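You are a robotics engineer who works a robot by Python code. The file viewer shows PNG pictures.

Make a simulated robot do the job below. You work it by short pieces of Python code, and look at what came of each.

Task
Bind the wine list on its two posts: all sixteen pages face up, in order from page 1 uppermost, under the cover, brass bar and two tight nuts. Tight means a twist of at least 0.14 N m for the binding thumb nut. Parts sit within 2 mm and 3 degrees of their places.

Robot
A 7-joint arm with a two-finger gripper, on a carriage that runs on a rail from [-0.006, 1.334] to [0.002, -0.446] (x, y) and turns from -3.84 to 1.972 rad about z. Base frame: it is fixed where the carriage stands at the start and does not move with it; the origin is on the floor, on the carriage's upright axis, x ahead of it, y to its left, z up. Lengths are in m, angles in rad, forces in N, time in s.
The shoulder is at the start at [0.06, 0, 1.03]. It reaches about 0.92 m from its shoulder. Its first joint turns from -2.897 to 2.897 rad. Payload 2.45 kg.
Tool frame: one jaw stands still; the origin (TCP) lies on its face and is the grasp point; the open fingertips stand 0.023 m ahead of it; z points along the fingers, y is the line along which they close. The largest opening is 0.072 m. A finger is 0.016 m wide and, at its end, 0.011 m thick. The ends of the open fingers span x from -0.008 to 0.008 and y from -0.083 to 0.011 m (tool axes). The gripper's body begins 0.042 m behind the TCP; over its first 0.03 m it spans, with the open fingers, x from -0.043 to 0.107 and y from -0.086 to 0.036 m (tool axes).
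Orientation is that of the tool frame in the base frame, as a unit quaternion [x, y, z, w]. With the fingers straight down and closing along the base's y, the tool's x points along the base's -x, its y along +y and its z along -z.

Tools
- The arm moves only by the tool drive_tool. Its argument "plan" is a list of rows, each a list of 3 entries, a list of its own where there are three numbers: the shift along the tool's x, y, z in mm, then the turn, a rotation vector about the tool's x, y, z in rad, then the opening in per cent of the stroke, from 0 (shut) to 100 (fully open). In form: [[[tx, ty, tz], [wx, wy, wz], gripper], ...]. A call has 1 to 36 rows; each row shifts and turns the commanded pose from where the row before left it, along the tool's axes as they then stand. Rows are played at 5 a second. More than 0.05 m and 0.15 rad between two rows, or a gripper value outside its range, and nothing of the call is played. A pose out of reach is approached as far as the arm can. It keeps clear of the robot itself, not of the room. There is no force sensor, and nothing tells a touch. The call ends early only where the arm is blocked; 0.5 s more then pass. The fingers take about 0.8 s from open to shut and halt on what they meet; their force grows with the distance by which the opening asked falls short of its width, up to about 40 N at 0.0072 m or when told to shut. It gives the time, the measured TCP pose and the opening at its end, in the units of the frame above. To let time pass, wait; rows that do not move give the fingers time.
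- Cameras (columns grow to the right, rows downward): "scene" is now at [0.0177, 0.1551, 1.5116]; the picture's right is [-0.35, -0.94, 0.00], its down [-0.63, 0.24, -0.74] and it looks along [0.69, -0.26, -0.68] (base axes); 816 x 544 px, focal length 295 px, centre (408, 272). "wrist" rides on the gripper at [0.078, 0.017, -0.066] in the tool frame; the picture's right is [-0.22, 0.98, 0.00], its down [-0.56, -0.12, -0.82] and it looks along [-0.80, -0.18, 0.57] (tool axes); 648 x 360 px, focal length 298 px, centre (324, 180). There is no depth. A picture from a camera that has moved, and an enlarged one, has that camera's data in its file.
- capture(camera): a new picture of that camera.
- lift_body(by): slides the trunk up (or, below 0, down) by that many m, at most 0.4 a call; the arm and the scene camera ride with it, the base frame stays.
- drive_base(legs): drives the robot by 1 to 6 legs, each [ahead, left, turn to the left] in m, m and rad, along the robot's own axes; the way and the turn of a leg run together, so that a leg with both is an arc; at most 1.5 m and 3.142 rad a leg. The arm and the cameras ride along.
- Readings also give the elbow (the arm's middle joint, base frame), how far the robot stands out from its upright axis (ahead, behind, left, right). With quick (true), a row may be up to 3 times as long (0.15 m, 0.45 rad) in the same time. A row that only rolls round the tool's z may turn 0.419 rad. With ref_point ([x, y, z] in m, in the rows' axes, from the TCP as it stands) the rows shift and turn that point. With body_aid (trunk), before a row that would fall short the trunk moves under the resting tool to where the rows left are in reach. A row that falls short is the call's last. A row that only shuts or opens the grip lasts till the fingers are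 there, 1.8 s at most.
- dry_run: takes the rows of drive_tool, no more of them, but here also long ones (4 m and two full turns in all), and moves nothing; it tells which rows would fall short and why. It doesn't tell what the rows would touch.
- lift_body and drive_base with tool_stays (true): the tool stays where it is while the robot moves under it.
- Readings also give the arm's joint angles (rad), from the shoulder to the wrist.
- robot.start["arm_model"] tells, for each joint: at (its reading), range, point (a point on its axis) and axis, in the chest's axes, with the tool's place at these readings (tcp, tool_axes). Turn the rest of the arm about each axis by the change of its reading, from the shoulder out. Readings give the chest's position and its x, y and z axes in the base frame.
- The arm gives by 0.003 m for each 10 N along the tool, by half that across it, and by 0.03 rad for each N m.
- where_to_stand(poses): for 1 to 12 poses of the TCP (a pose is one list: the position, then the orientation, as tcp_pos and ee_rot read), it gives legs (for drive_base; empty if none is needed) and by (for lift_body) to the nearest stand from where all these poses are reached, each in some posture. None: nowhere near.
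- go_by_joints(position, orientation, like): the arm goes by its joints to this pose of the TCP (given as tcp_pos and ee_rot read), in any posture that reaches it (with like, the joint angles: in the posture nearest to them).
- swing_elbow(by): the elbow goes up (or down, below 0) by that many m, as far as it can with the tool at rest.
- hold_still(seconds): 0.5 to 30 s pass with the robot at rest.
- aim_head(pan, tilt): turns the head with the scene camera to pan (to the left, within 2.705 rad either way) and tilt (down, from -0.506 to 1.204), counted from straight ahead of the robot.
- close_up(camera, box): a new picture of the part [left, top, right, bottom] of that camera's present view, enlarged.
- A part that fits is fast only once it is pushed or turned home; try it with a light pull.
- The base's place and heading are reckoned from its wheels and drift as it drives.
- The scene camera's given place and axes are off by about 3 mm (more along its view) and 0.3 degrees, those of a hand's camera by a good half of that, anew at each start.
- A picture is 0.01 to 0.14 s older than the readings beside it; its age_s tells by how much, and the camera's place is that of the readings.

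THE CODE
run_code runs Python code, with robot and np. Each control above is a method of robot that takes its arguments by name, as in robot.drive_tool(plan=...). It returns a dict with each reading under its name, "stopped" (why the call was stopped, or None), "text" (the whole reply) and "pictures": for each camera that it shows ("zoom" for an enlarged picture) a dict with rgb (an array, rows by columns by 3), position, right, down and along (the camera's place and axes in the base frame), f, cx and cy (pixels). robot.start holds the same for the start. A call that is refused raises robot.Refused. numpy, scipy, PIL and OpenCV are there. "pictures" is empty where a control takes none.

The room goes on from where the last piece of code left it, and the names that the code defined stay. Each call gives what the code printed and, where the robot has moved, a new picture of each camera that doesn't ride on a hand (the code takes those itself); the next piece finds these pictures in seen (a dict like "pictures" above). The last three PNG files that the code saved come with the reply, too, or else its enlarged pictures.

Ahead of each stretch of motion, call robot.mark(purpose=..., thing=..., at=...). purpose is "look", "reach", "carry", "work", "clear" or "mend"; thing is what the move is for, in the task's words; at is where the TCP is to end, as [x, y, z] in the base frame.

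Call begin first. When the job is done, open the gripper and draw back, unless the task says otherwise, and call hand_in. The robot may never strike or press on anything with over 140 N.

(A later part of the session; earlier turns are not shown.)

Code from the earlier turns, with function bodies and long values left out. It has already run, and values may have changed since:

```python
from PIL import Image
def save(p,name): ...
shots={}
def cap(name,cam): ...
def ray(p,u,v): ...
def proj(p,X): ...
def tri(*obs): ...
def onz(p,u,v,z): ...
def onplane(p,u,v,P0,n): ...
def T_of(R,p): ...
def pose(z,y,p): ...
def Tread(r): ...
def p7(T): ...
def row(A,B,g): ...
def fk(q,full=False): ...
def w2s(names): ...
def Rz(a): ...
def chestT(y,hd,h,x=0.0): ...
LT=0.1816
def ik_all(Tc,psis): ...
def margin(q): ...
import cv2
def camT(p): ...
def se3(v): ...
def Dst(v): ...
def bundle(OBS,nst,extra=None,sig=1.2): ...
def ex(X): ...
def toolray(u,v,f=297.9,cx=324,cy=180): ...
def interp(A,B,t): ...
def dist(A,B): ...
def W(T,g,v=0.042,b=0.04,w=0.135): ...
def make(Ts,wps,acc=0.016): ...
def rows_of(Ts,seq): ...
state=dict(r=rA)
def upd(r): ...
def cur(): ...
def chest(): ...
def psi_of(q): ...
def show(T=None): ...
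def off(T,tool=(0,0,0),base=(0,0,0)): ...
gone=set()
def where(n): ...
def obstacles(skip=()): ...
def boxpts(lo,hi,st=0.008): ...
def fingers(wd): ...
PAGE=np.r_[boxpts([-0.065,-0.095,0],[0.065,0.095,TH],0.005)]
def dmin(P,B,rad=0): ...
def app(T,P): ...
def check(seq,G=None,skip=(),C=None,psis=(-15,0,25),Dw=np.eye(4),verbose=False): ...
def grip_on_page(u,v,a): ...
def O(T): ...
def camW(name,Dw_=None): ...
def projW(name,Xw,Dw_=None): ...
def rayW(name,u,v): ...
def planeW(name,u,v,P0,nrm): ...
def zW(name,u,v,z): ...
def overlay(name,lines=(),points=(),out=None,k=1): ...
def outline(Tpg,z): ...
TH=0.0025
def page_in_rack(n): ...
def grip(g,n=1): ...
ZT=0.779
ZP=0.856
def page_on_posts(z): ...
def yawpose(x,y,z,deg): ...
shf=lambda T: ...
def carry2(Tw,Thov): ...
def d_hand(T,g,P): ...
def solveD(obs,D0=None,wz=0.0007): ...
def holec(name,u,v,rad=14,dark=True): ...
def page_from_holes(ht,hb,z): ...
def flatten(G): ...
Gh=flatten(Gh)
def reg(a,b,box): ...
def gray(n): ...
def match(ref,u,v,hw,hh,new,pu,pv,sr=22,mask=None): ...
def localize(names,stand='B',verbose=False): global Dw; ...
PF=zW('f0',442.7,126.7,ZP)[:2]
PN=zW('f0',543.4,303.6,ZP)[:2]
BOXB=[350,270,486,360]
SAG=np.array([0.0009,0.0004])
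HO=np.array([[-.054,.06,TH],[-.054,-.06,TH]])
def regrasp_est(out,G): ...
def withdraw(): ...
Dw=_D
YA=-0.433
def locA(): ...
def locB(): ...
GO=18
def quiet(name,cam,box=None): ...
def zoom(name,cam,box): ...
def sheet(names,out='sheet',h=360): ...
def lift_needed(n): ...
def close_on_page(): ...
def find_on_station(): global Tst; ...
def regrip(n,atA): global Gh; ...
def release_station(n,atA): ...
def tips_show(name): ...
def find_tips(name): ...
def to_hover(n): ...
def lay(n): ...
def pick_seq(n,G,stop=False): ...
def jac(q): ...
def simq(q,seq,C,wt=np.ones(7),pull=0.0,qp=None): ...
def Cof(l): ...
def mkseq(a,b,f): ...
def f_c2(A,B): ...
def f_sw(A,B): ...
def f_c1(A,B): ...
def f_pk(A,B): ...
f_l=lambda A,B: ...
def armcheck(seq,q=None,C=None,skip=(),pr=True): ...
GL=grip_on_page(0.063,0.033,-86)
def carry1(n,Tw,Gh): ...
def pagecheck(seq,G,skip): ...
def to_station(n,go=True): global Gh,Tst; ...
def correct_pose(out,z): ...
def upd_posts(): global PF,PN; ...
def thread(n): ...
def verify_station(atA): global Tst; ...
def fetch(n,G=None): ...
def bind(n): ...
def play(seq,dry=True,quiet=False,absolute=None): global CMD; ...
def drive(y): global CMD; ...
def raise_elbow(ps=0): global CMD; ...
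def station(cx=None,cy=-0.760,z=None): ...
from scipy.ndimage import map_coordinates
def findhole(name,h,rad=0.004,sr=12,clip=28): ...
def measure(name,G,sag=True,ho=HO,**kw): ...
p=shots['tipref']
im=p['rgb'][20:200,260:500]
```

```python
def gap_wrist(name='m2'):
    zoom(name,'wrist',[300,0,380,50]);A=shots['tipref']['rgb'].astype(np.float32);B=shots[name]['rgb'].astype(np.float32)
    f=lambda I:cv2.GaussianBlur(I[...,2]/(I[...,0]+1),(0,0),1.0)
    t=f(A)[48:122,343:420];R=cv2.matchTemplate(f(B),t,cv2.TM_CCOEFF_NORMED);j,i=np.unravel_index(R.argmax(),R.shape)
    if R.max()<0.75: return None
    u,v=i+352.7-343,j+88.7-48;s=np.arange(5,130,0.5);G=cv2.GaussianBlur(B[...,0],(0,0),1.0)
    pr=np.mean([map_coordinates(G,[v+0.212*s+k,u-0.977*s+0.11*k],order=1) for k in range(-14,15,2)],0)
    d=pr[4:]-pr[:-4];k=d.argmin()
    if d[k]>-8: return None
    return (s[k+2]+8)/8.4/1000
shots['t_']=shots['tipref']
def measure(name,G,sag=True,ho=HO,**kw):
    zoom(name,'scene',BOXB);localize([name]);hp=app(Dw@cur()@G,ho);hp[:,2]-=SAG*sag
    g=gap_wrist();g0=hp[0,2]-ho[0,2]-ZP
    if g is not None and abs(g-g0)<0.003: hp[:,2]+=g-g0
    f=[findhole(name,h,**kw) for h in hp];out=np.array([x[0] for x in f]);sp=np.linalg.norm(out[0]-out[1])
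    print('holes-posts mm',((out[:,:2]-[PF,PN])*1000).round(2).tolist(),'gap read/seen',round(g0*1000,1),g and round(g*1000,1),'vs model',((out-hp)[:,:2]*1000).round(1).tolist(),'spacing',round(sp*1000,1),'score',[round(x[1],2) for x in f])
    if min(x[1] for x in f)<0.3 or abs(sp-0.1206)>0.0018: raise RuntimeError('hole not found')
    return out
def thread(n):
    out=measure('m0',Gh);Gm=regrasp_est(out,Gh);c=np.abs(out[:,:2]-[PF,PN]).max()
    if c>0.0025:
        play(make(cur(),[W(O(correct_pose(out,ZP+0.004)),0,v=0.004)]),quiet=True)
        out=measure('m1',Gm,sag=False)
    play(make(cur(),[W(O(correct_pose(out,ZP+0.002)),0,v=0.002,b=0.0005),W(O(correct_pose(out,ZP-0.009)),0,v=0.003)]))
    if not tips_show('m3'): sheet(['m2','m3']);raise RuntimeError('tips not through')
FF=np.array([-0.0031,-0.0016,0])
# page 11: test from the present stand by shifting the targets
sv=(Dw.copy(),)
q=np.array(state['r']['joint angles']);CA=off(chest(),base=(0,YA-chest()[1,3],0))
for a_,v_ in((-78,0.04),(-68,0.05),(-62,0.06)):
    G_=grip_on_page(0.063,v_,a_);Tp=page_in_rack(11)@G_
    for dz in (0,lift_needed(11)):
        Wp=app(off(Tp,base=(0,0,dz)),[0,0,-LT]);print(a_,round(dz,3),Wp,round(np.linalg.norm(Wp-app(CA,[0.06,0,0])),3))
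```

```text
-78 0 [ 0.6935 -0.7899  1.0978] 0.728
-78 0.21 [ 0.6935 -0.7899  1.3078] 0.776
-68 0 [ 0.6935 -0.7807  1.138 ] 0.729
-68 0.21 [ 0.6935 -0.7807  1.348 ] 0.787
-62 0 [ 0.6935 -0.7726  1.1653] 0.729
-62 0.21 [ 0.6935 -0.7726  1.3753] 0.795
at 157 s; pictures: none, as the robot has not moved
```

```python
G11=grip_on_page(0.063,0.068,-60)
robot.mark(purpose='reach',thing='page 11',at=list(O(page_in_rack(11)@G11)[:3,3]))
drive(-0.442);locA()
upd(robot.lift_body(by=0.068));CMD=cur();show()
seq=pick_seq(11,G11);d,Q=armcheck(seq,skip=(11,));check(seq[:-5],Dw=Dw,psis=(20,));check(seq,Dw=Dw,psis=(20,),skip=(11,))
def carry11(Tw,Gh,T0_):
    Ts=station(z=ZT+0.0012)@np.linalg.inv(Gh);up=off(Tw,base=(0,0.13,0.205))
    mid=interp(up,Ts,0.5);mid[:3,3]=[0.33,-0.80,1.13]
    wp=[W(off(Tw,base=(0,0,0.04)),0,v=0.016,b=0.008),W(up,0,v=0.034,b=0.03),W(mid,0,b=0.09),W(off(Ts,base=(-0.022,-0.008,0.128)),0)]
    return make(T0_,[dict(w,T=O(w['T'])) for w in wp])
s2=carry11(Dw@seq[-1][0],np.linalg.inv(G11),seq[-1][0]);armcheck(s2,q=Q[-1],skip=(11,));pagecheck(s2[4:],np.linalg.inv(G11),(11,));check(s2[3:],Dw=Dw,psis=(20,),skip=(11,))
al=seq[::2]+[seq[-1]]+s2[:10]+s2[11::2];print(len(seq),len(s2),len(al),robot.dry_run(plan=rows_of(cur(),al))['text'])
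sheet(['la1'],h=200)
```

```text
loc n=7 D=[-1.59 -0.3  -1.34 -0.38] maxres=1.08
t=160.8 tcp=[ 0.3647 -0.6769  0.9195] w=0.0128 q=[1.29 1.13 0.14 2.31 1.07 1.74 0.74] psi=8 chest=[ 0.0025 -0.442   1.0987] stop=None
arm {'upper': (0.021, 'page4', 16), 'elbow': (0.001, 'page4', 16), 'fore': (0.026, 'page2', 16), 'wrist': (0.049, 'page6', 22)} joint margin -163.47 psi 9 -> 22
18 rows {'body': (0.0733, 'page11', 17), 'fingers': (0.0114, 'page11', 17), 'wrist': (0.0972, 'page11', 17), 'joint': (-1.0, None, 16), 'arm': (0.1447, 'table', 4)}
23 rows {'body': (0.0247, 'page6', 22), 'fingers': (0.0067, 'page6', 22), 'wrist': (0.0537, 'page6', 22), 'joint': (-1.0, None, 16), 'arm': (0.0875, 'page6', 22)}
arm {'upper': (0.172, 'page2', 0), 'elbow': (0.152, 'page2', 0), 'fore': (0.102, 'page6', 0), 'wrist': (0.056, 'page6', 0)} joint margin -152.88 psi 22 -> 4
page clearance 0.02 page6 5 of 25
26 rows {'body': (0.0488, 'page6', 0), 'fingers': (0.0457, 'page6', 0), 'wrist': (0.0872, 'page6', 0), 'joint': (0.58, None, 0), 'arm': (0.1198, 'page6', 0)}
23 29 32 would fall short: row 9, 10 (row 9: the arm is stretched; short by 0.004 m and 0.017 rad; another posture of the arm reaches the last pose; with body_aid the robot looks for a place from which the rows are in reach)
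at 161 s; pictures: scene, sheet.png
```

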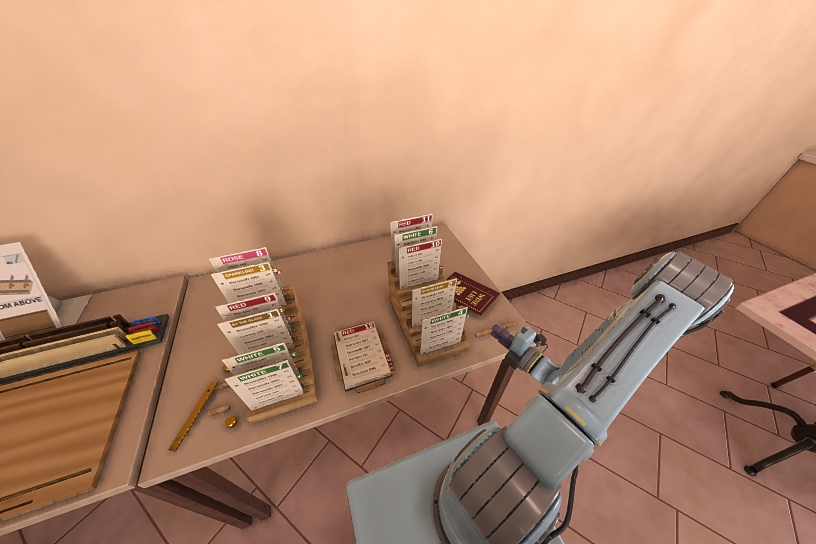

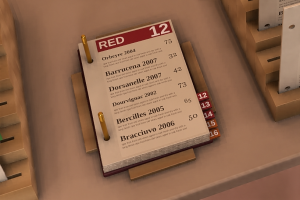

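```python
Tp=page_in_rack(11)@G11;T0_=Dw@cur()
pre=off(Tp,(0,0.005,0),(0,0.018,0.072));m=interp(T0_,pre,0.7);m[:3,3]=[0.42,-0.68,1.10]
wp=[W(m,GO,b=0.08),W(off(pre,base=(-0.09,-0.005,0.005)),GO,b=0.04),W(pre,GO,v=0.03,b=0.012),W(off(Tp,(0,0.0048,0),(0,0.003,0.012)),GO,v=0.012,b=0.008),W(off(Tp,(0,0.0012,0)),GO,v=0.008)]
seq=make(cur(),[dict(w,T=O(w['T'])) for w in wp])
d,Q=armcheck(seq,skip=(11,));check(seq,Dw=Dw,psis=(20,),skip=(11,))
print([float(round(d_hand(Dw@T,g,app(page_in_rack(11),PAGE))[0],4)) for T,g in seq[-13:]],Q[:,3].min())
s2=carry11(Dw@seq[-1][0],np.linalg.inv(G11),seq[-1][0]);d,Q2=armcheck(s2,q=Q[-1],skip=(11,));print(Q2[:,3].min())
al=seq[::2]+[seq[-1]]+s2[:10]+s2[11::2];print(len(seq),len(s2),len(al),robot.dry_run(plan=rows_of(cur(),al))['text'])
```

```text
arm {'upper': (0.166, 'page2', 24), 'elbow': (0.146, 'page2', 24), 'fore': (0.098, 'page6', 26), 'wrist': (0.049, 'page6', 26)} joint margin 0.28 psi 9 -> 33
27 rows {'body': (0.0247, 'page6', 26), 'fingers': (0.0067, 'page6', 26), 'wrist': (0.0537, 'page6', 26), 'joint': (0.2776, None, 0), 'arm': (0.0875, 'page6', 26)}
[0.1376, 0.1032, 0.0715, 0.0479, 0.0293, 0.0258, 0.0166, 0.0064, 0.0049, 0.0048, 0.0046, 0.0032, 0.0012] 0.5446363361641786
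arm {'upper': (0.17, 'page2', 0), 'elbow': (0.15, 'page2', 0), 'fore': (0.104, 'page6', 0), 'wrist': (0.056, 'page6', 0)} joint margin 0.53 psi 33 -> 0
0.5645122426799787
27 29 34 every row is in reach
at 161 s; pictures: scene
```

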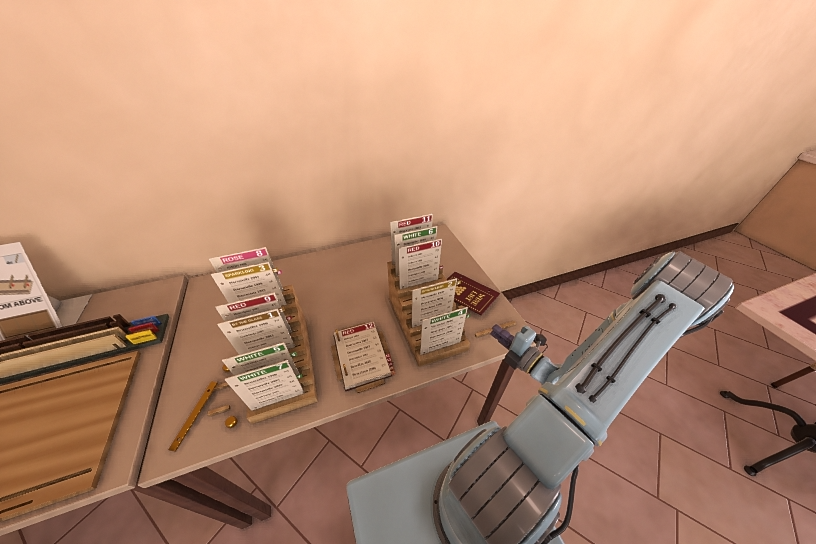

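```python
seq=make(cur(),[dict(w,T=O(w['T'])) for w in wp[:2]+[W(off(Tp,(0,0.005,0),(0,0.014,0.06)),GO,v=0.03)]])
check(seq,Dw=Dw,psis=(20,));play(seq)
zoom('k0','wrist',[200,0,520,220]);overlay('k0',[outline(page_in_rack(n),z) for n in (6,11) for z in (0,TH)])
```

```text
21 rows {'body': (0.0325, 'page11', 20), 'fingers': (0.015, 'page11', 20), 'wrist': (0.0639, 'page11', 20), 'joint': (0.277, None, 0), 'arm': (0.1071, 'page11', 20)}
t=165.9 tcp=[ 0.7037 -0.5948  1.1504] w=0.0128 q=[ 0.59  1.18  0.58  0.51 -0.34  2.27  0.55] psi=31 chest=[ 0.0015 -0.4431  1.1009] stop=None err_mm=[3.2 2.3 2. ] rot_mrad=[ 4.1  1.4 -3.8]
at 166 s; pictures: scene, k0_o.png
```

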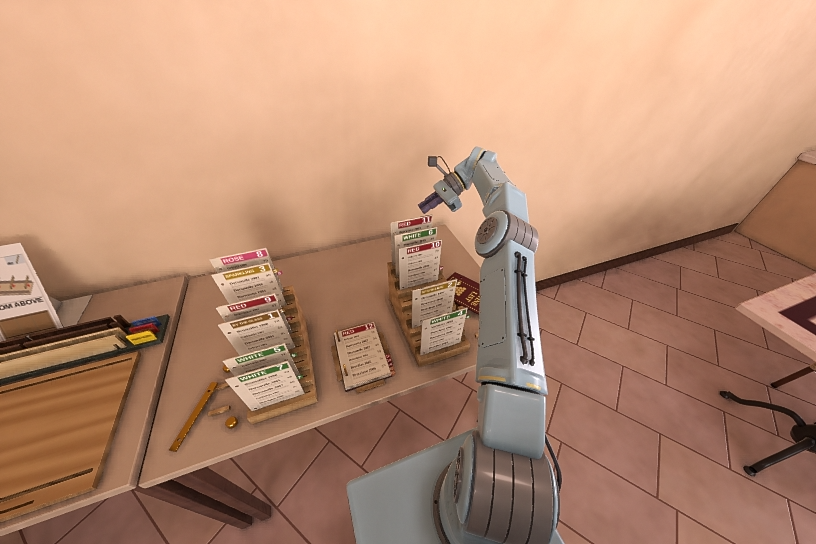

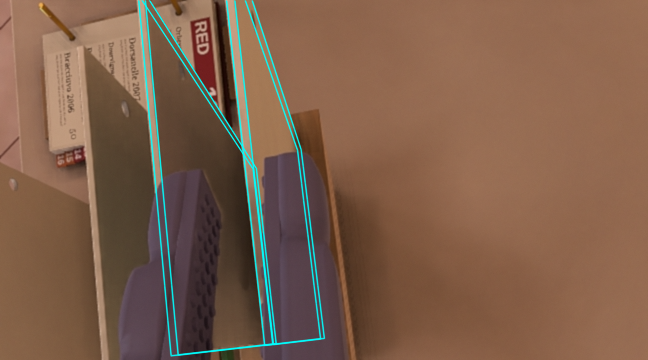

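```python
play(make(cur(),[W(O(off(Tp,(0,0.0042,0),(0,0.012,0.05))),GO,v=0.006,b=0.003),W(O(off(Tp,(0,0.0042,0),(0,0.003,0.012))),GO,v=0.012,b=0.008),W(O(off(Tp,(0,0.0006,0))),GO,v=0.008)]))
zoom('k0','wrist',[200,0,520,220]);close_on_page()
Tw=Dw@cur();Gh=flatten(np.linalg.inv(Tw)@page_in_rack(11))
s2=carry11(Tw,Gh,cur());d,Q2=armcheck(s2,skip=(11,));pagecheck(s2[4:],Gh,(11,))
robot.mark(purpose='carry',thing='page 11, to the table edge for a regrip at its foot',at=list(O(station()@np.linalg.inv(Gh))[:3,3]))
play(s2)
upd(robot.lift_body(by=float(1.033-state['r']['chest position'][2])));CMD=cur();show()
locA();Ts=station(z=ZT+0.0012)@np.linalg.inv(Gh)
play(make(cur(),[W(O(off(Ts,base=(-0.002,0,0.016))),0,v=0.03,b=0.008),W(O(Ts),0,v=0.008)]))
verify_station(True);sheet(['k0','la0'],h=300)
```

```text
t=168.0 tcp=[ 0.6946 -0.6135  1.0874] w=0.0128 q=[ 0.64  1.23  0.57  0.63 -0.3   2.15  0.5 ] psi=31 chest=[ 0.0014 -0.4431  1.1009] stop=None err_mm=[-1.5 -2.4 -1. ] rot_mrad=[-1.5 -1.1  6.2]
t=168.7 tcp=[ 0.6948 -0.6136  1.0874] w=0.0027 q=[ 0.64  1.22  0.57  0.63 -0.3   2.14  0.5 ] psi=31 chest=[ 0.0015 -0.4431  1.1009] stop=None
arm {'upper': (0.173, 'page2', 0), 'elbow': (0.153, 'page2', 0), 'fore': (0.105, 'page6', 0), 'wrist': (0.056, 'page6', 0)} joint margin 0.53 psi 31 -> -3
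page clearance 0.02 page6 5 of 25
t=175.0 tcp=[ 0.3018 -0.8343  0.9075] w=0.0027 q=[1.45 1.19 0.05 1.76 0.56 1.96 1.13] psi=3 chest=[ 0.0025 -0.443   1.0998] stop=None err_mm=[ 0.5  0.  -1.1] rot_mrad=[-0.  -0.  -1.9]
t=176.4 tcp=[ 0.3028 -0.8341  0.8401] w=0.0027 q=[1.45 1.18 0.06 1.76 0.56 1.94 1.14] psi=3 chest=[ 0.0021 -0.4434  1.0352] stop=None
loc n=6 D=[-1.64 -0.27 -1.45 -0.18] maxres=0.51
t=177.6 tcp=[ 0.3241 -0.827   0.7811] w=0.0027 q=[1.4  1.32 0.06 1.67 0.61 1.91 1.11] psi=3 chest=[ 0.0022 -0.4435  1.0352] stop=None err_mm=[ 0.7 -0.7  0.7] rot_mrad=[ 1.  -3.9  0.5]
loc n=4 D=[-1.74 -0.44 -1.17  0.09] maxres=0.70
on edge at [ 0.3883 -0.7597  0.7815] yaw 0.0007
at 178 s; pictures: scene, sheet.png
```

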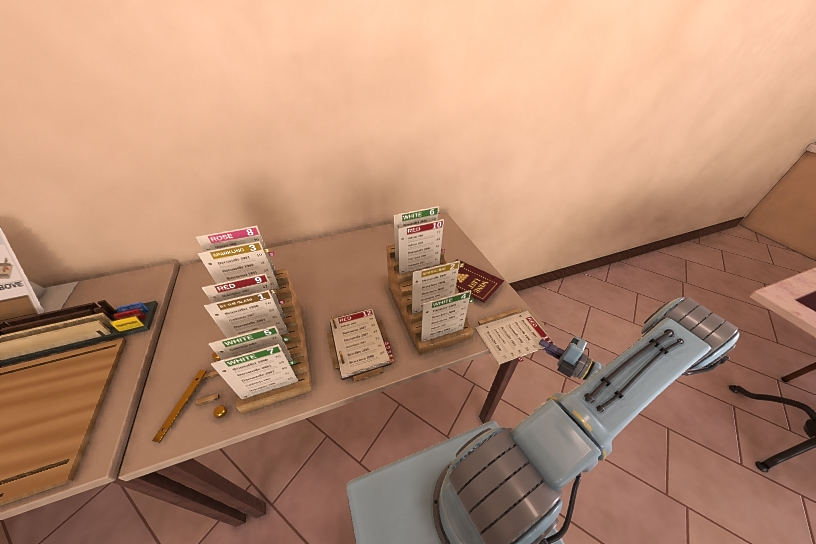

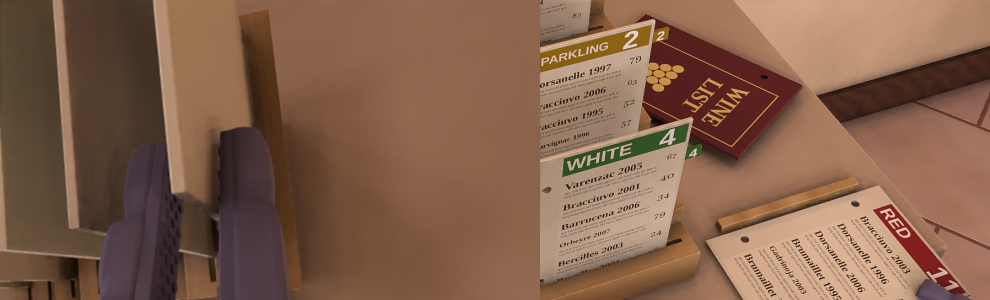

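```python
bind(11);sheet(['m2','m3','m4'],h=260)
```

```text
swing clearance 0.008
t=182.3 tcp=[ 0.2727 -0.8728  0.7738] w=0.0126 q=[ 1.62  1.51  0.52  2.23  1.79  2.55 -0.13] psi=41 chest=[ 0.0011 -0.4428  1.0341] stop=None err_mm=[ 0.3  1.4 -0.6] rot_mrad=[ 3.7  3.5 -0.7]
loc n=8 D=[-1.13 -0.48 -0.14  0.05] maxres=0.40
station holes vs expected mm [[0.4, -0.2], [0.4, -0.1]]
t=186.9 tcp=[ 0.343  -0.6642  0.7778] w=0.0126 q=[1.57 1.5  0.66 1.95 2.22 2.06 0.17] psi=47 chest=[ 0.0004 -0.157   1.0351] stop=None err_mm=[ 1.3  0.2 -1.4] rot_mrad=[ 3.7  3.5 -1. ]
t=187.6 tcp=[ 0.3433 -0.6649  0.7793] w=0.0034 q=[1.57 1.5  0.66 1.95 2.21 2.07 0.17] psi=47 chest=[ 0.0003 -0.1568  1.0352] stop=None
tips moved [([0.07, 0.09], 0.94), ([0.03, 0.21], 0.95)]
t=192.1 tcp=[ 0.4271 -0.3683  0.864 ] w=0.003 q=[1.44 1.22 0.54 2.3  1.37 1.29 0.85] psi=32 chest=[ 0.0004 -0.1569  1.0352] stop=None err_mm=[ 1.9 -0.   0.5] rot_mrad=[-1.6 -2.3  4.3]
loc n=3 D=[-0.99 -1.15  1.11 -0.07] maxres=0.56
holes-posts mm [[0.69, 0.87], [0.58, 0.66]] gap read/seen 7.2 8.5 vs model [[2.5, 1.8], [1.8, 2.2]] spacing 120.7 score [0.94, 0.93]
t=193.7 tcp=[ 0.424  -0.3689  0.8467] w=0.003 q=[1.45 1.26 0.53 2.27 1.35 1.28 0.84] psi=33 chest=[ 0.0004 -0.157   1.0347] stop=None err_mm=[-2.5  0.2  0.3] rot_mrad=[ 0.  0. -0.]
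tip blue/red [0.15, 0.13]
t=196.7 tcp=[ 0.3633 -0.3908  0.8525] w=0.0128 q=[1.59 1.22 0.46 2.31 1.17 1.3  0.9 ] psi=29 chest=[ 0.0003 -0.1569  1.0347] stop=None err_mm=[-0.3 -0.6  0.8] rot_mrad=[-1.2  0.8 -0.8]
at 197 s; pictures: scene, sheet.png
```

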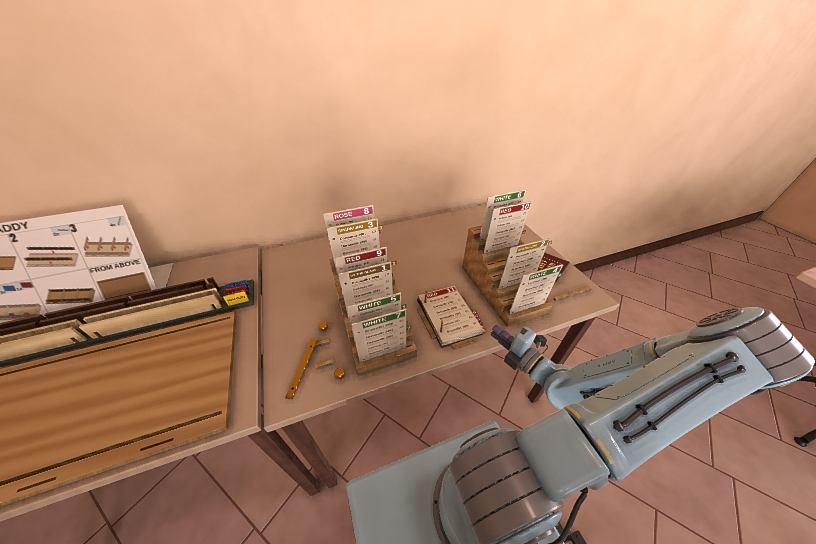

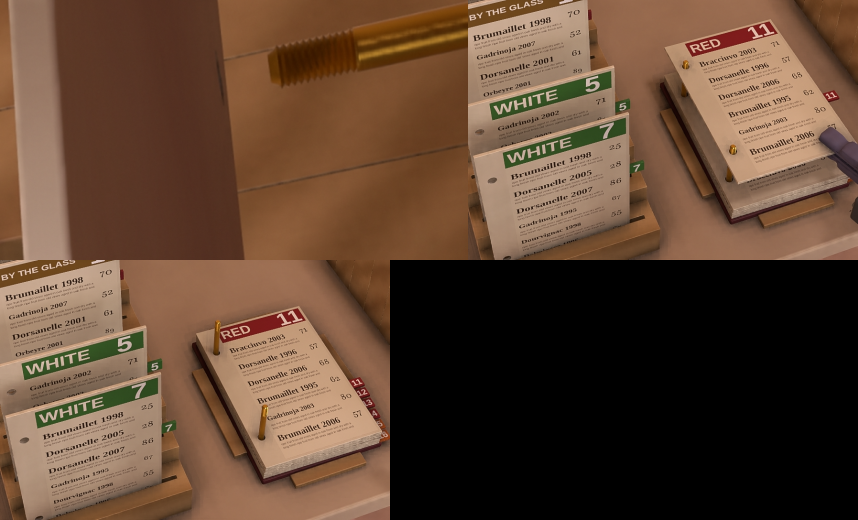

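```python
YA=-0.438
fetch(10);bind(10);sheet(['k0','m4'],h=260)
```

```text
loc n=8 D=[-1.5  -0.43 -1.29 -0.22] maxres=0.87
arm {'upper': (0.156, 'page4', 15), 'elbow': (0.138, 'page4', 15), 'fore': (0.084, 'table', 6), 'wrist': (0.046, 'page6', 20)} joint margin 0.29 psi 29 -> 55
16 rows {'body': (0.0489, 'table', 0), 'fingers': (0.0194, 'page10', 15), 'wrist': (0.0685, 'table', 4), 'joint': (-1.0, None, 0)}
t=204.1 tcp=[ 0.6249 -0.6107  1.0212] w=0.0128 q=[ 0.98  1.27  1.04  1.09 -0.29  1.88  0.67] psi=56 chest=[ 0.0025 -0.4374  1.0364] stop=None err_mm=[0.3 0.4 1. ] rot_mrad=[-3.9  1.7  5.6]
t=204.9 tcp=[ 0.6247 -0.6107  1.0213] w=0.0033 q=[ 0.98  1.27  1.04  1.09 -0.29  1.88  0.67] psi=56 chest=[ 0.0024 -0.4375  1.0364] stop=None
page clearance 0.02 page2 6 of 21
arm {'upper': (0.177, 'page4', 0), 'elbow': (0.161, 'page4', 0), 'fore': (0.112, 'page6', 1), 'wrist': (0.045, 'page6', 0)} joint margin 0.56 psi 56 -> 22
t=210.8 tcp=[ 0.3253 -0.7975  0.7811] w=0.0029 q=[1.64 1.34 0.32 1.94 0.97 1.48 1.08] psi=21 chest=[ 0.0025 -0.4373  1.032 ] stop=None err_mm=[-0.7  2.7  0.7] rot_mrad=[ 3.1 -0.7  0.7]
page at [ 0.3858 -0.7572  0.7811] tilt mrad [-0.7 -3.1]
loc n=6 D=[-1.71 -0.85 -0.55  0.17] maxres=3.15
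on edge at [ 0.3861 -0.756   0.7814] yaw -0.0002
swing clearance 0.009
t=215.0 tcp=[ 0.2719 -0.8718  0.7743] w=0.0127 q=[ 1.9   1.72  0.78  2.22  1.8   2.2  -0.27] psi=66 chest=[ 0.002  -0.4373  1.0355] stop=None err_mm=[-0.1  2.2 -0. ] rot_mrad=[ 1.9 -2.5 -5.6]
loc n=8 D=[-1.12 -0.6   0.17  0.1 ] maxres=0.43
station holes vs expected mm [[0.8, -0.5], [0.9, -0.3]]
t=219.7 tcp=[ 0.3391 -0.6605  0.7778] w=0.0127 q=[ 1.74  1.68  0.88  1.97  2.09  1.97 -0.07] psi=66 chest=[ 0.0004 -0.1599  1.0359] stop=None err_mm=[-0.9  0.2 -1.3] rot_mrad=[ 0.5 -2.8 -4.4]
t=220.4 tcp=[ 0.339  -0.6607  0.7806] w=0.0033 q=[ 1.74  1.68  0.88  1.97  2.09  1.97 -0.07] psi=66 chest=[ 0.0003 -0.1597  1.036 ] stop=None
tips moved [([-0.14, -0.06], 0.89), ([-0.07, -0.04], 0.89)]
t=224.9 tcp=[ 0.4229 -0.3711  0.8638] w=0.0027 q=[1.66 1.38 0.78 2.31 1.46 0.91 0.91] psi=51 chest=[ 0.0013 -0.1588  1.0337] stop=None err_mm=[-1.7 -0.1  0.4] rot_mrad=[-2.7  3.6 -0.8]
loc n=3 D=[-0.95 -1.65  2.79 -0.06] maxres=0.52
holes-posts mm [[-2.38, -0.18], [-2.78, -0.5]] gap read/seen 6.0 7.1 vs model [[2.5, 1.2], [1.5, 1.1]] spacing 120.9 score [0.94, 0.94]
loc n=3 D=[-1.03 -1.29  1.89 -0.06] maxres=0.55
holes-posts mm [[1.33, 0.38], [1.05, 0.43]] gap read/seen 2.0 2.6 vs model [[0.6, -0.8], [-0.2, -0.5]] spacing 120.8 score [0.94, 0.93]
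t=227.0 tcp=[ 0.4258 -0.3711  0.8469] w=0.0027 q=[1.65 1.42 0.76 2.27 1.44 0.92 0.9 ] psi=51 chest=[ 0.0012 -0.1588  1.0338] stop=None err_mm=[ 0.5 -1.1  0.3] rot_mrad=[ 0.3 -2.  -0.3]
tip blue/red [0.14, 0.13]
t=229.9 tcp=[ 0.3655 -0.3926  0.8526] w=0.0127 q=[1.78 1.34 0.69 2.32 1.22 0.96 1.03] psi=45 chest=[ 0.0015 -0.1605  1.032 ] stop=None err_mm=[ 1.7 -0.1 -0.3] rot_mrad=[2.8 1.5 0.8]
at 230 s; pictures: scene, sheet.png
```

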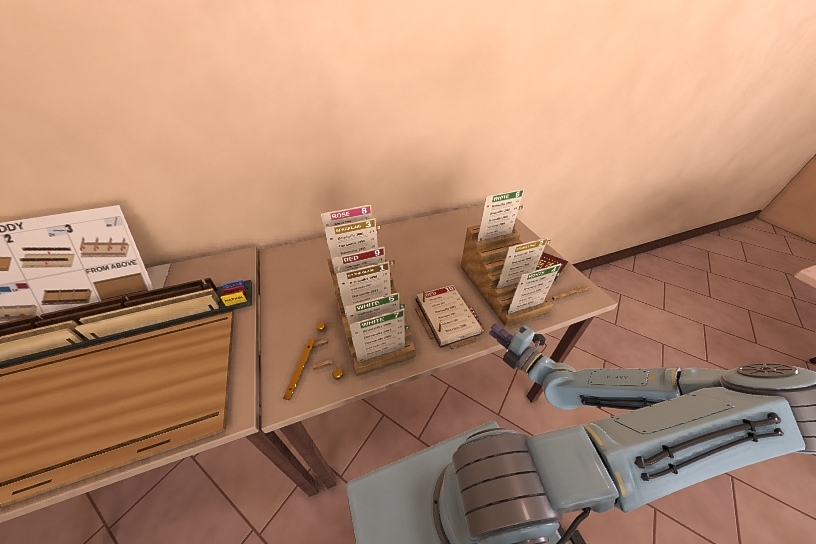

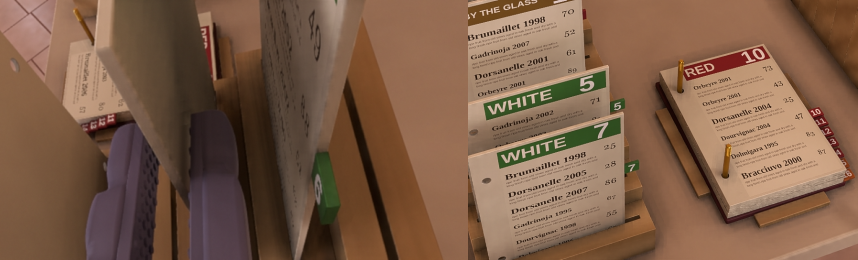

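```python
robot.mark(purpose='reach',thing='page 9',at=list(O(page_in_rack(9)@GL)[:3,3]))
raise_elbow(10);FF=np.array([-0.0026,-0.0015,0])
fetch(9);bind(9);sheet(['k0','m4'],h=260)
```

```text
elbow by 0.075
t=231.3 tcp=[ 0.3656 -0.3924  0.8526] w=0.0127 q=[1.41 1.16 0.27 2.31 1.13 1.56 0.8 ] psi=17 chest=[ 0.0001 -0.1588  1.0363] stop=None
loc n=7 D=[-1.01 -0.84  0.81 -0.01] maxres=1.27
arm {'upper': (0.191, 'page4', 16), 'elbow': (0.171, 'page4', 16), 'fore': (0.027, 'page4', 12), 'wrist': (0.031, 'page4', 12)} joint margin 0.25 psi 18 -> 41
16 rows {'body': (0.0408, 'page4', 3), 'fingers': (0.018, 'page9', 15), 'wrist': (0.0194, 'page4', 12), 'joint': (-1.0, None, 0)}
t=235.7 tcp=[ 0.5874 -0.1505  0.9938] w=0.0127 q=[0.82 1.09 0.82 1.65 0.39 1.42 0.44] psi=40 chest=[ 0.0009 -0.1583  1.0359] stop=None err_mm=[-0.4 -1.1  0.8] rot_mrad=[ 1.8  1.9 -1.3]
t=236.3 tcp=[ 0.5872 -0.1505  0.9938] w=0.0032 q=[0.82 1.09 0.82 1.65 0.39 1.42 0.44] psi=40 chest=[ 0.0009 -0.1584  1.0359] stop=None
page clearance 0.024 page4 26 of 28
arm {'upper': (0.207, 'page4', 0), 'elbow': (0.187, 'page4', 0), 'fore': (0.091, 'page2', 0), 'wrist': (0.051, 'page1', 1)} joint margin 0.46 psi 40 -> -6
t=243.5 tcp=[ 0.3243 -0.7939  0.7803] w=0.0027 q=[ 1.41  1.59 -0.1   0.81  1.09  1.93  1.69] psi=-6 chest=[ 0.0018 -0.1601  1.0369] stop=None err_mm=[-2.7 -0.7  0.1] rot_mrad=[ 2.3 -7.9  0.7]
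page at [ 0.3877 -0.7606  0.7809] tilt mrad [-7.9 -2.3]
loc n=6 D=[-1.15 -0.62 -0.02  0.13] maxres=1.67
on edge at [ 0.3865 -0.7606  0.781 ] yaw -0.0036
swing clearance 0.013
t=247.9 tcp=[ 0.2844 -0.5989  0.7722] w=0.0129 q=[1.38 1.41 0.33 2.18 1.96 2.62 0.12] psi=25 chest=[ 0.0017 -0.1603  1.0365] stop=None err_mm=[-1.8  0.5 -2.2] rot_mrad=[ 0.9  3.  -5.1]
loc n=7 D=[-1.14 -0.47 -0.13  0.28] maxres=0.87
station holes vs expected mm [[0.1, -0.5], [0.0, -0.3]]
t=249.8 tcp=[ 0.34   -0.6656  0.78  ] w=0.0129 q=[1.46 1.43 0.53 1.96 2.28 2.13 0.29] psi=37 chest=[ 0.002  -0.1603  1.0365] stop=None err_mm=[-0.  -0.2  1.1] rot_mrad=[-0.7  4.2 -1. ]
t=250.5 tcp=[ 0.3401 -0.6656  0.7802] w=0.0026 q=[1.46 1.43 0.53 1.96 2.28 2.13 0.29] psi=37 chest=[ 0.0019 -0.1603  1.0365] stop=None
tips moved [([0.21, -0.21], 0.89), ([0.05, -0.16], 0.9)]
t=255.0 tcp=[ 0.4243 -0.3697  0.8638] w=0.0026 q=[1.31 1.16 0.38 2.3  1.32 1.5  0.8 ] psi=23 chest=[ 0.0016 -0.1591  1.0354] stop=None err_mm=[-1.1  0.2  0.6] rot_mrad=[-2.7  3.6 -0.2]
loc n=3 D=[-1.08 -1.37  1.76 -0.08] maxres=0.68
holes-posts mm [[-1.32, 0.87], [-1.44, 0.34]] gap read/seen 6.0 6.2 vs model [[2.7, 2.0], [1.9, 1.6]] spacing 120.8 score [0.94, 0.94]
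t=256.6 tcp=[ 0.4264 -0.3711  0.8486] w=0.0026 q=[1.3  1.2  0.38 2.27 1.31 1.5  0.79] psi=23 chest=[ 0.0018 -0.1591  1.0354] stop=None err_mm=[ 0.7 -0.8  0.5] rot_mrad=[ 0.  0. -0.]
tip blue/red [0.14, 0.12]
t=259.8 tcp=[ 0.3648 -0.391   0.852 ] w=0.0128 q=[1.44 1.18 0.31 2.31 1.14 1.51 0.81] psi=19 chest=[ 0.0007 -0.16    1.0379] stop=None err_mm=[-1.4  0.1  0.4] rot_mrad=[-1.5  2.8  1.2]
at 260 s; pictures: scene, sheet.png
```

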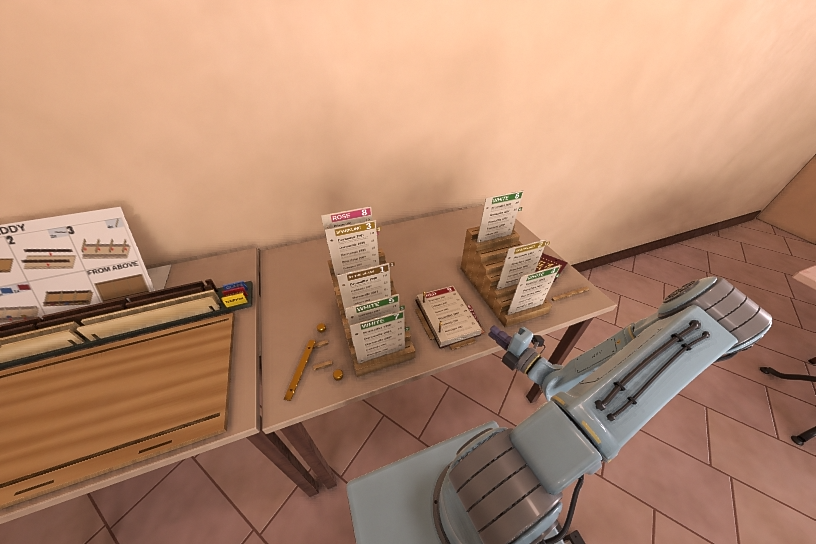

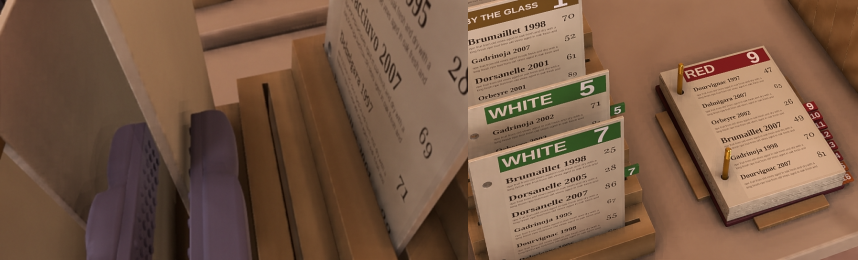

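```python
locB();zoom('s0','wrist',[320,0,560,170])
zt_=0.788+8*TH
overlay('s0',[outline(page_on_posts(zt_),0),outline(page_on_posts(0.788),0)[:2],[np.r_[PN,0.81],np.r_[PN,ZP]],[np.r_[PF,0.81],np.r_[PF,ZP]]],k=1.5)
```

```text
loc n=6 D=[-0.97 -0.94  0.63  0.03] maxres=0.55
at 260 s; pictures: s0_o.png
```

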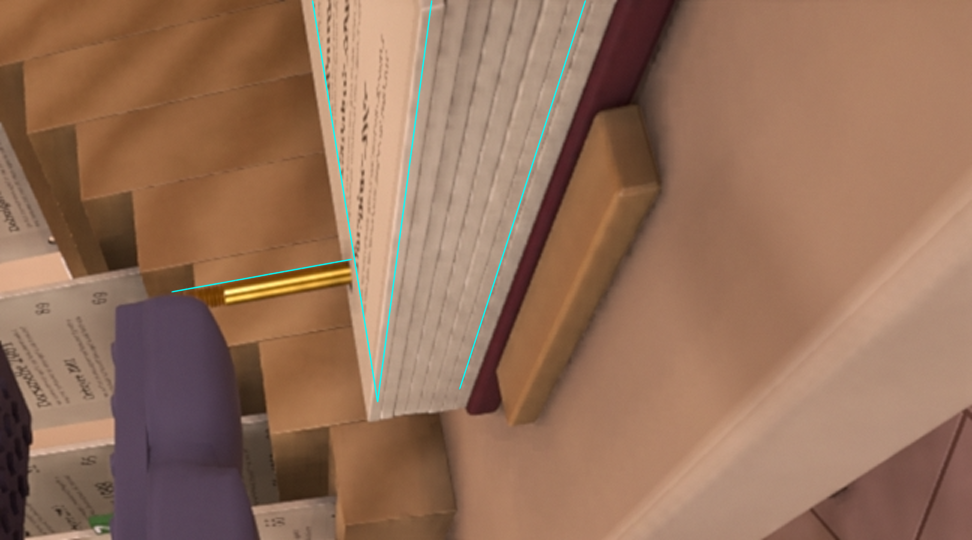

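```python
TH=0.003;X0={'R':0.4415-TH,'L':0.4415-TH};HO[:,2]=TH
def stack_top(): return 0.785+TH*len(gone)
def lay(n):
    z=max(0.822,stack_top()+0.0165);Tw=Dw@cur()
    if z<Tw[2,3]-0.003:
        T1=Tw.copy();T1[2,3]=z;play(make(cur(),[W(O(T1),0,v=0.009)]),quiet=True)
    T=cur();seq=[(T,GO),(T,GO)]+make(T,[W(off(T,(0,0,-0.034)),GO,v=0.014,b=0.008),W(off(T,(0,0,-0.065),(0,0,max(0.005,0.852-Tw[2,3] if z>=Tw[2,3]-0.003 else 0.852-z))),GO,v=0.03)])
    robot.mark(purpose='clear',thing=f'page {n}' if n else 'cover',at=list(seq[-1][0][:3,3]));play(seq);gone.add(n);zoom('m4','scene',BOXB)
def station(cx=None,cy=-0.760,z=None):
    if cx is None: cx=0.3875 if state['r']['chest position'][1]<-0.3 else 0.391
    return T_of(np.array([[-1,0,0],[0,-1,0],[0,0,1.]]),[cx,cy,ZT if z is None else z])
fetch(8);bind(8);sheet(['k0','m4'],h=260)
```

```text
loc n=6 D=[-0.96 -0.93  0.6   0.03] maxres=0.54
arm {'upper': (0.158, 'page2', 18), 'elbow': (0.138, 'page2', 18), 'fore': (0.034, 'page2', 13), 'wrist': (0.034, 'page2', 13)} joint margin 0.22 psi 20 -> 44
18 rows {'body': (0.0414, 'page4', 3), 'fingers': (0.0185, 'page8', 17), 'wrist': (0.023, 'page2', 13), 'joint': (-1.0, None, 0)}
t=264.7 tcp=[ 0.6962 -0.1503  1.0536] w=0.0128 q=[0.63 1.18 0.84 1.13 0.25 1.64 0.68] psi=44 chest=[ 0.0008 -0.1595  1.0359] stop=None err_mm=[ 0.4 -1.   0.6] rot_mrad=[ 5.8 -0.1 -1.4]
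t=265.5 tcp=[ 0.6966 -0.1504  1.0543] w=0.003 q=[0.63 1.18 0.84 1.13 0.24 1.64 0.69] psi=44 chest=[ 0.0006 -0.1595  1.0359] stop=None
page clearance 0.023 page4 29 of 31
arm {'upper': (0.176, 'page2', 0), 'elbow': (0.156, 'page2', 0), 'fore': (0.095, 'page6', 0), 'wrist': (0.052, 'page3', 1)} joint margin 0.47 psi 43 -> -4
t=273.7 tcp=[ 0.327  -0.794   0.7804] w=0.0028 q=[ 1.42  1.58 -0.07  0.83  1.09  1.89  1.7 ] psi=-4 chest=[ 0.0011 -0.1595  1.0352] stop=None err_mm=[-0.5 -0.4  0.2] rot_mrad=[ 2.1 -1.9 -2.4]
page at [ 0.3905 -0.7606  0.7806] tilt mrad [-1.9 -2.1]
loc n=7 D=[-1.04 -0.83  0.67  0.07] maxres=0.61
on edge at [ 0.3888 -0.7608  0.7807] yaw -0.0075
swing clearance 0.012
t=277.8 tcp=[ 0.2831 -0.6001  0.7727] w=0.0127 q=[1.44 1.43 0.39 2.19 1.93 2.6  0.07] psi=29 chest=[ 0.0009 -0.1596  1.0363] stop=None err_mm=[-2.7 -0.7 -1.7] rot_mrad=[ 4.2  0.7 -1.6]
loc n=8 D=[-0.98 -0.74  0.35  0.02] maxres=0.71
station holes vs expected mm [[0.3, -0.7], [0.3, -0.7]]
t=279.5 tcp=[ 0.3461 -0.666   0.7811] w=0.0127 q=[1.48 1.45 0.57 1.95 2.26 2.13 0.24] psi=39 chest=[ 0.0009 -0.1596  1.0364] stop=None err_mm=[ 3.4 -0.5  1.9] rot_mrad=[-4.7  2.1  2.8]
t=280.3 tcp=[ 0.3461 -0.666   0.7811] w=0.0031 q=[1.48 1.45 0.57 1.95 2.26 2.12 0.24] psi=39 chest=[ 0.0009 -0.1596  1.0364] stop=None
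tips moved [([-0.18, 0.08], 0.87), ([0.11, -0.14], 0.87)]
t=284.8 tcp=[ 0.4252 -0.3677  0.865 ] w=0.0027 q=[1.33 1.16 0.42 2.31 1.34 1.46 0.81] psi=25 chest=[ 0.001  -0.1587  1.034 ] stop=None err_mm=[-0.5 -1.   1.5] rot_mrad=[-2.8 -1.5 -1. ]
loc n=3 D=[-1.06 -1.11  1.39 -0.06] maxres=0.59
holes-posts mm [[-0.07, 1.23], [-0.04, 1.0]] gap read/seen 8.0 8.8 vs model [[3.2, 3.6], [2.9, 3.4]] spacing 120.4 score [0.94, 0.94]
t=286.7 tcp=[ 0.4254 -0.3686  0.8458] w=0.0027 q=[1.33 1.22 0.4  2.27 1.32 1.46 0.79] psi=25 chest=[ 0.0011 -0.1587  1.0339] stop=None err_mm=[ 0.1  0.2 -1.2] rot_mrad=[-0.   0.   2.3]
tip blue/red [0.14, 0.14]
t=289.9 tcp=[ 0.3646 -0.3909  0.851 ] w=0.013 q=[1.47 1.19 0.34 2.31 1.14 1.47 0.83] psi=21 chest=[ 0.0021 -0.1595  1.0358] stop=None err_mm=[ 0.4 -0.6 -0.9] rot_mrad=[ 4.3 -1.3  2. ]
at 290 s; pictures: scene, sheet.png
```

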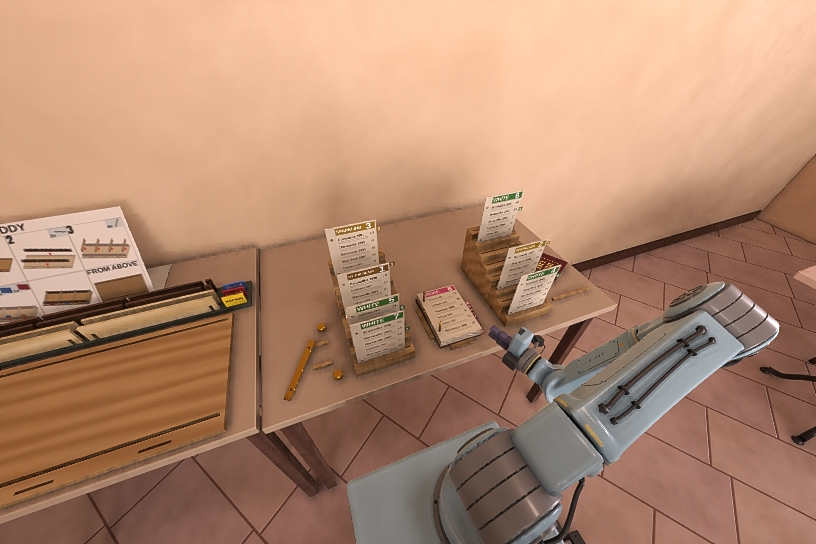

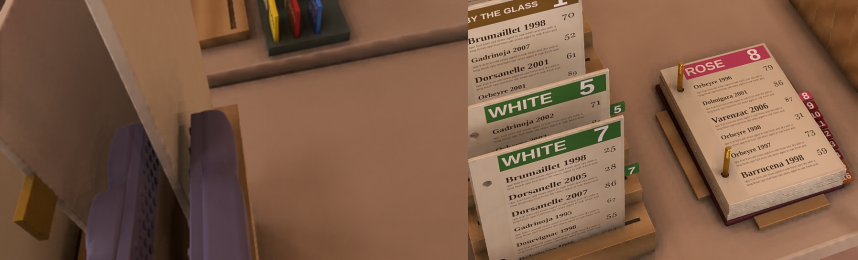

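```python
G7=grip_on_page(0.063,0.042,-86)
locB();seq=pick_seq(7,G7);armcheck(seq,skip=(7,));w=check(seq,Dw=Dw,psis=(20,),skip=(7,))
if w['body'][0]>0.015 and w['wrist'][0]>0.015:
    fetch(7,G7);bind(7);sheet(['k0','m4'],h=260)
```

```text
loc n=6 D=[-1.21 -0.86  0.7   0.18] maxres=1.71
arm {'upper': (0.194, 'page4', 19), 'elbow': (0.174, 'page4', 19), 'fore': (0.029, 'page4', 14), 'wrist': (0.023, 'post1', 18)} joint margin 0.25 psi 22 -> 45
20 rows {'body': (0.021, 'page5', 19), 'fingers': (0.0121, 'page5', 16), 'wrist': (0.0209, 'post1', 19), 'joint': (0.2552, None, 0), 'arm': (0.0281, 'page4', 13)}
loc n=6 D=[-1.21 -0.86  0.7   0.18] maxres=1.72
arm {'upper': (0.194, 'page4', 19), 'elbow': (0.174, 'page4', 19), 'fore': (0.029, 'page4', 14), 'wrist': (0.023, 'post1', 18)} joint margin 0.25 psi 22 -> 45
15 rows {'body': (0.0297, 'post1', 13), 'fingers': (0.021, 'page7', 14), 'wrist': (0.0255, 'page4', 13), 'joint': (-1.0, None, 0)}
t=294.3 tcp=[ 0.4445 -0.1494  0.9215] w=0.013 q=[1.06 1.18 0.84 2.11 0.41 1.11 0.26] psi=45 chest=[ 0.0011 -0.1589  1.0373] stop=None err_mm=[ 0.5 -0.2 -0.3] rot_mrad=[ 1.8 -0.   0.7]
t=295.0 tcp=[ 0.4444 -0.149   0.9212] w=0.0033 q=[1.06 1.18 0.84 2.11 0.4  1.12 0.27] psi=45 chest=[ 0.0009 -0.1591  1.0372] stop=None
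page clearance 0.023 page4 19 of 21
arm {'upper': (0.205, 'page4', 0), 'elbow': (0.185, 'page4', 0), 'fore': (0.041, 'page4', 5), 'wrist': (0.036, 'post1', 0)} joint margin 0.38 psi 45 -> -4
t=300.8 tcp=[ 0.3281 -0.8006  0.7811] w=0.0027 q=[ 1.42  1.61 -0.06  0.75  1.08  1.89  1.75] psi=-4 chest=[ 0.0012 -0.16    1.038 ] stop=None err_mm=[-1.   0.2  1.1] rot_mrad=[ 1.  -1.  -0.3]
page at [ 0.39   -0.7599  0.7814] tilt mrad [-1. -1.]
loc n=6 D=[-1.13 -0.49  0.19  0.14] maxres=1.61
on edge at [ 0.388  -0.7584  0.7813] yaw -0.0035
swing clearance 0.01
t=304.9 tcp=[ 0.2843 -0.5984  0.7739] w=0.0128 q=[1.42 1.42 0.37 2.19 1.93 2.62 0.08] psi=28 chest=[ 0.0013 -0.1594  1.0353] stop=None err_mm=[-1.8  1.2 -0.5] rot_mrad=[ 2.6 -6.7 -3.5]
loc n=6 D=[-1.07 -0.43 -0.09  0.15] maxres=0.33
station holes vs expected mm [[-0.0, -0.6], [0.1, -0.6]]
t=306.8 tcp=[ 0.3442 -0.6639  0.7779] w=0.0128 q=[1.47 1.44 0.55 1.96 2.26 2.13 0.25] psi=38 chest=[ 0.0015 -0.1594  1.0353] stop=None err_mm=[ 2.6 -0.6 -1.1] rot_mrad=[-5.1  4.8  2.3]
t=307.5 tcp=[ 0.3443 -0.6634  0.7801] w=0.003 q=[1.47 1.44 0.56 1.96 2.26 2.13 0.26] psi=38 chest=[ 0.0012 -0.1591  1.0354] stop=None
tips moved [([0.28, -0.13], 0.89), ([0.03, 0.11], 0.92)]
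t=311.9 tcp=[ 0.4259 -0.3675  0.8641] w=0.0026 q=[1.33 1.17 0.42 2.3  1.34 1.45 0.81] psi=25 chest=[ 0.0014 -0.1588  1.036 ] stop=None err_mm=[ 0.5 -0.2  0.8] rot_mrad=[-0.3  2.  -2.6]
loc n=2 D=[-0.95 -0.76  0.9  -0.01] maxres=0.09
holes-posts mm [[0.23, 1.24], [0.37, 1.59]] gap read/seen 6.8 7.6 vs model [[2.3, 3.1], [1.8, 3.2]] spacing 120.5 score [0.94, 0.94]
t=313.6 tcp=[ 0.4253 -0.3682  0.8467] w=0.0026 q=[1.33 1.22 0.4  2.28 1.32 1.45 0.79] psi=25 chest=[ 0.0015 -0.1588  1.036 ] stop=None err_mm=[-0.3  0.7 -0.4] rot_mrad=[ 0.  0. -0.]
tip blue/red [0.13, 0.12]
t=316.7 tcp=[ 0.3641 -0.3888  0.8516] w=0.0131 q=[1.47 1.18 0.34 2.32 1.15 1.47 0.82] psi=21 chest=[ 0.0015 -0.1588  1.0356] stop=None err_mm=[ 0.9  1.1 -0. ] rot_mrad=[0. 0. 0.]
at 317 s; pictures: scene, sheet.png
```

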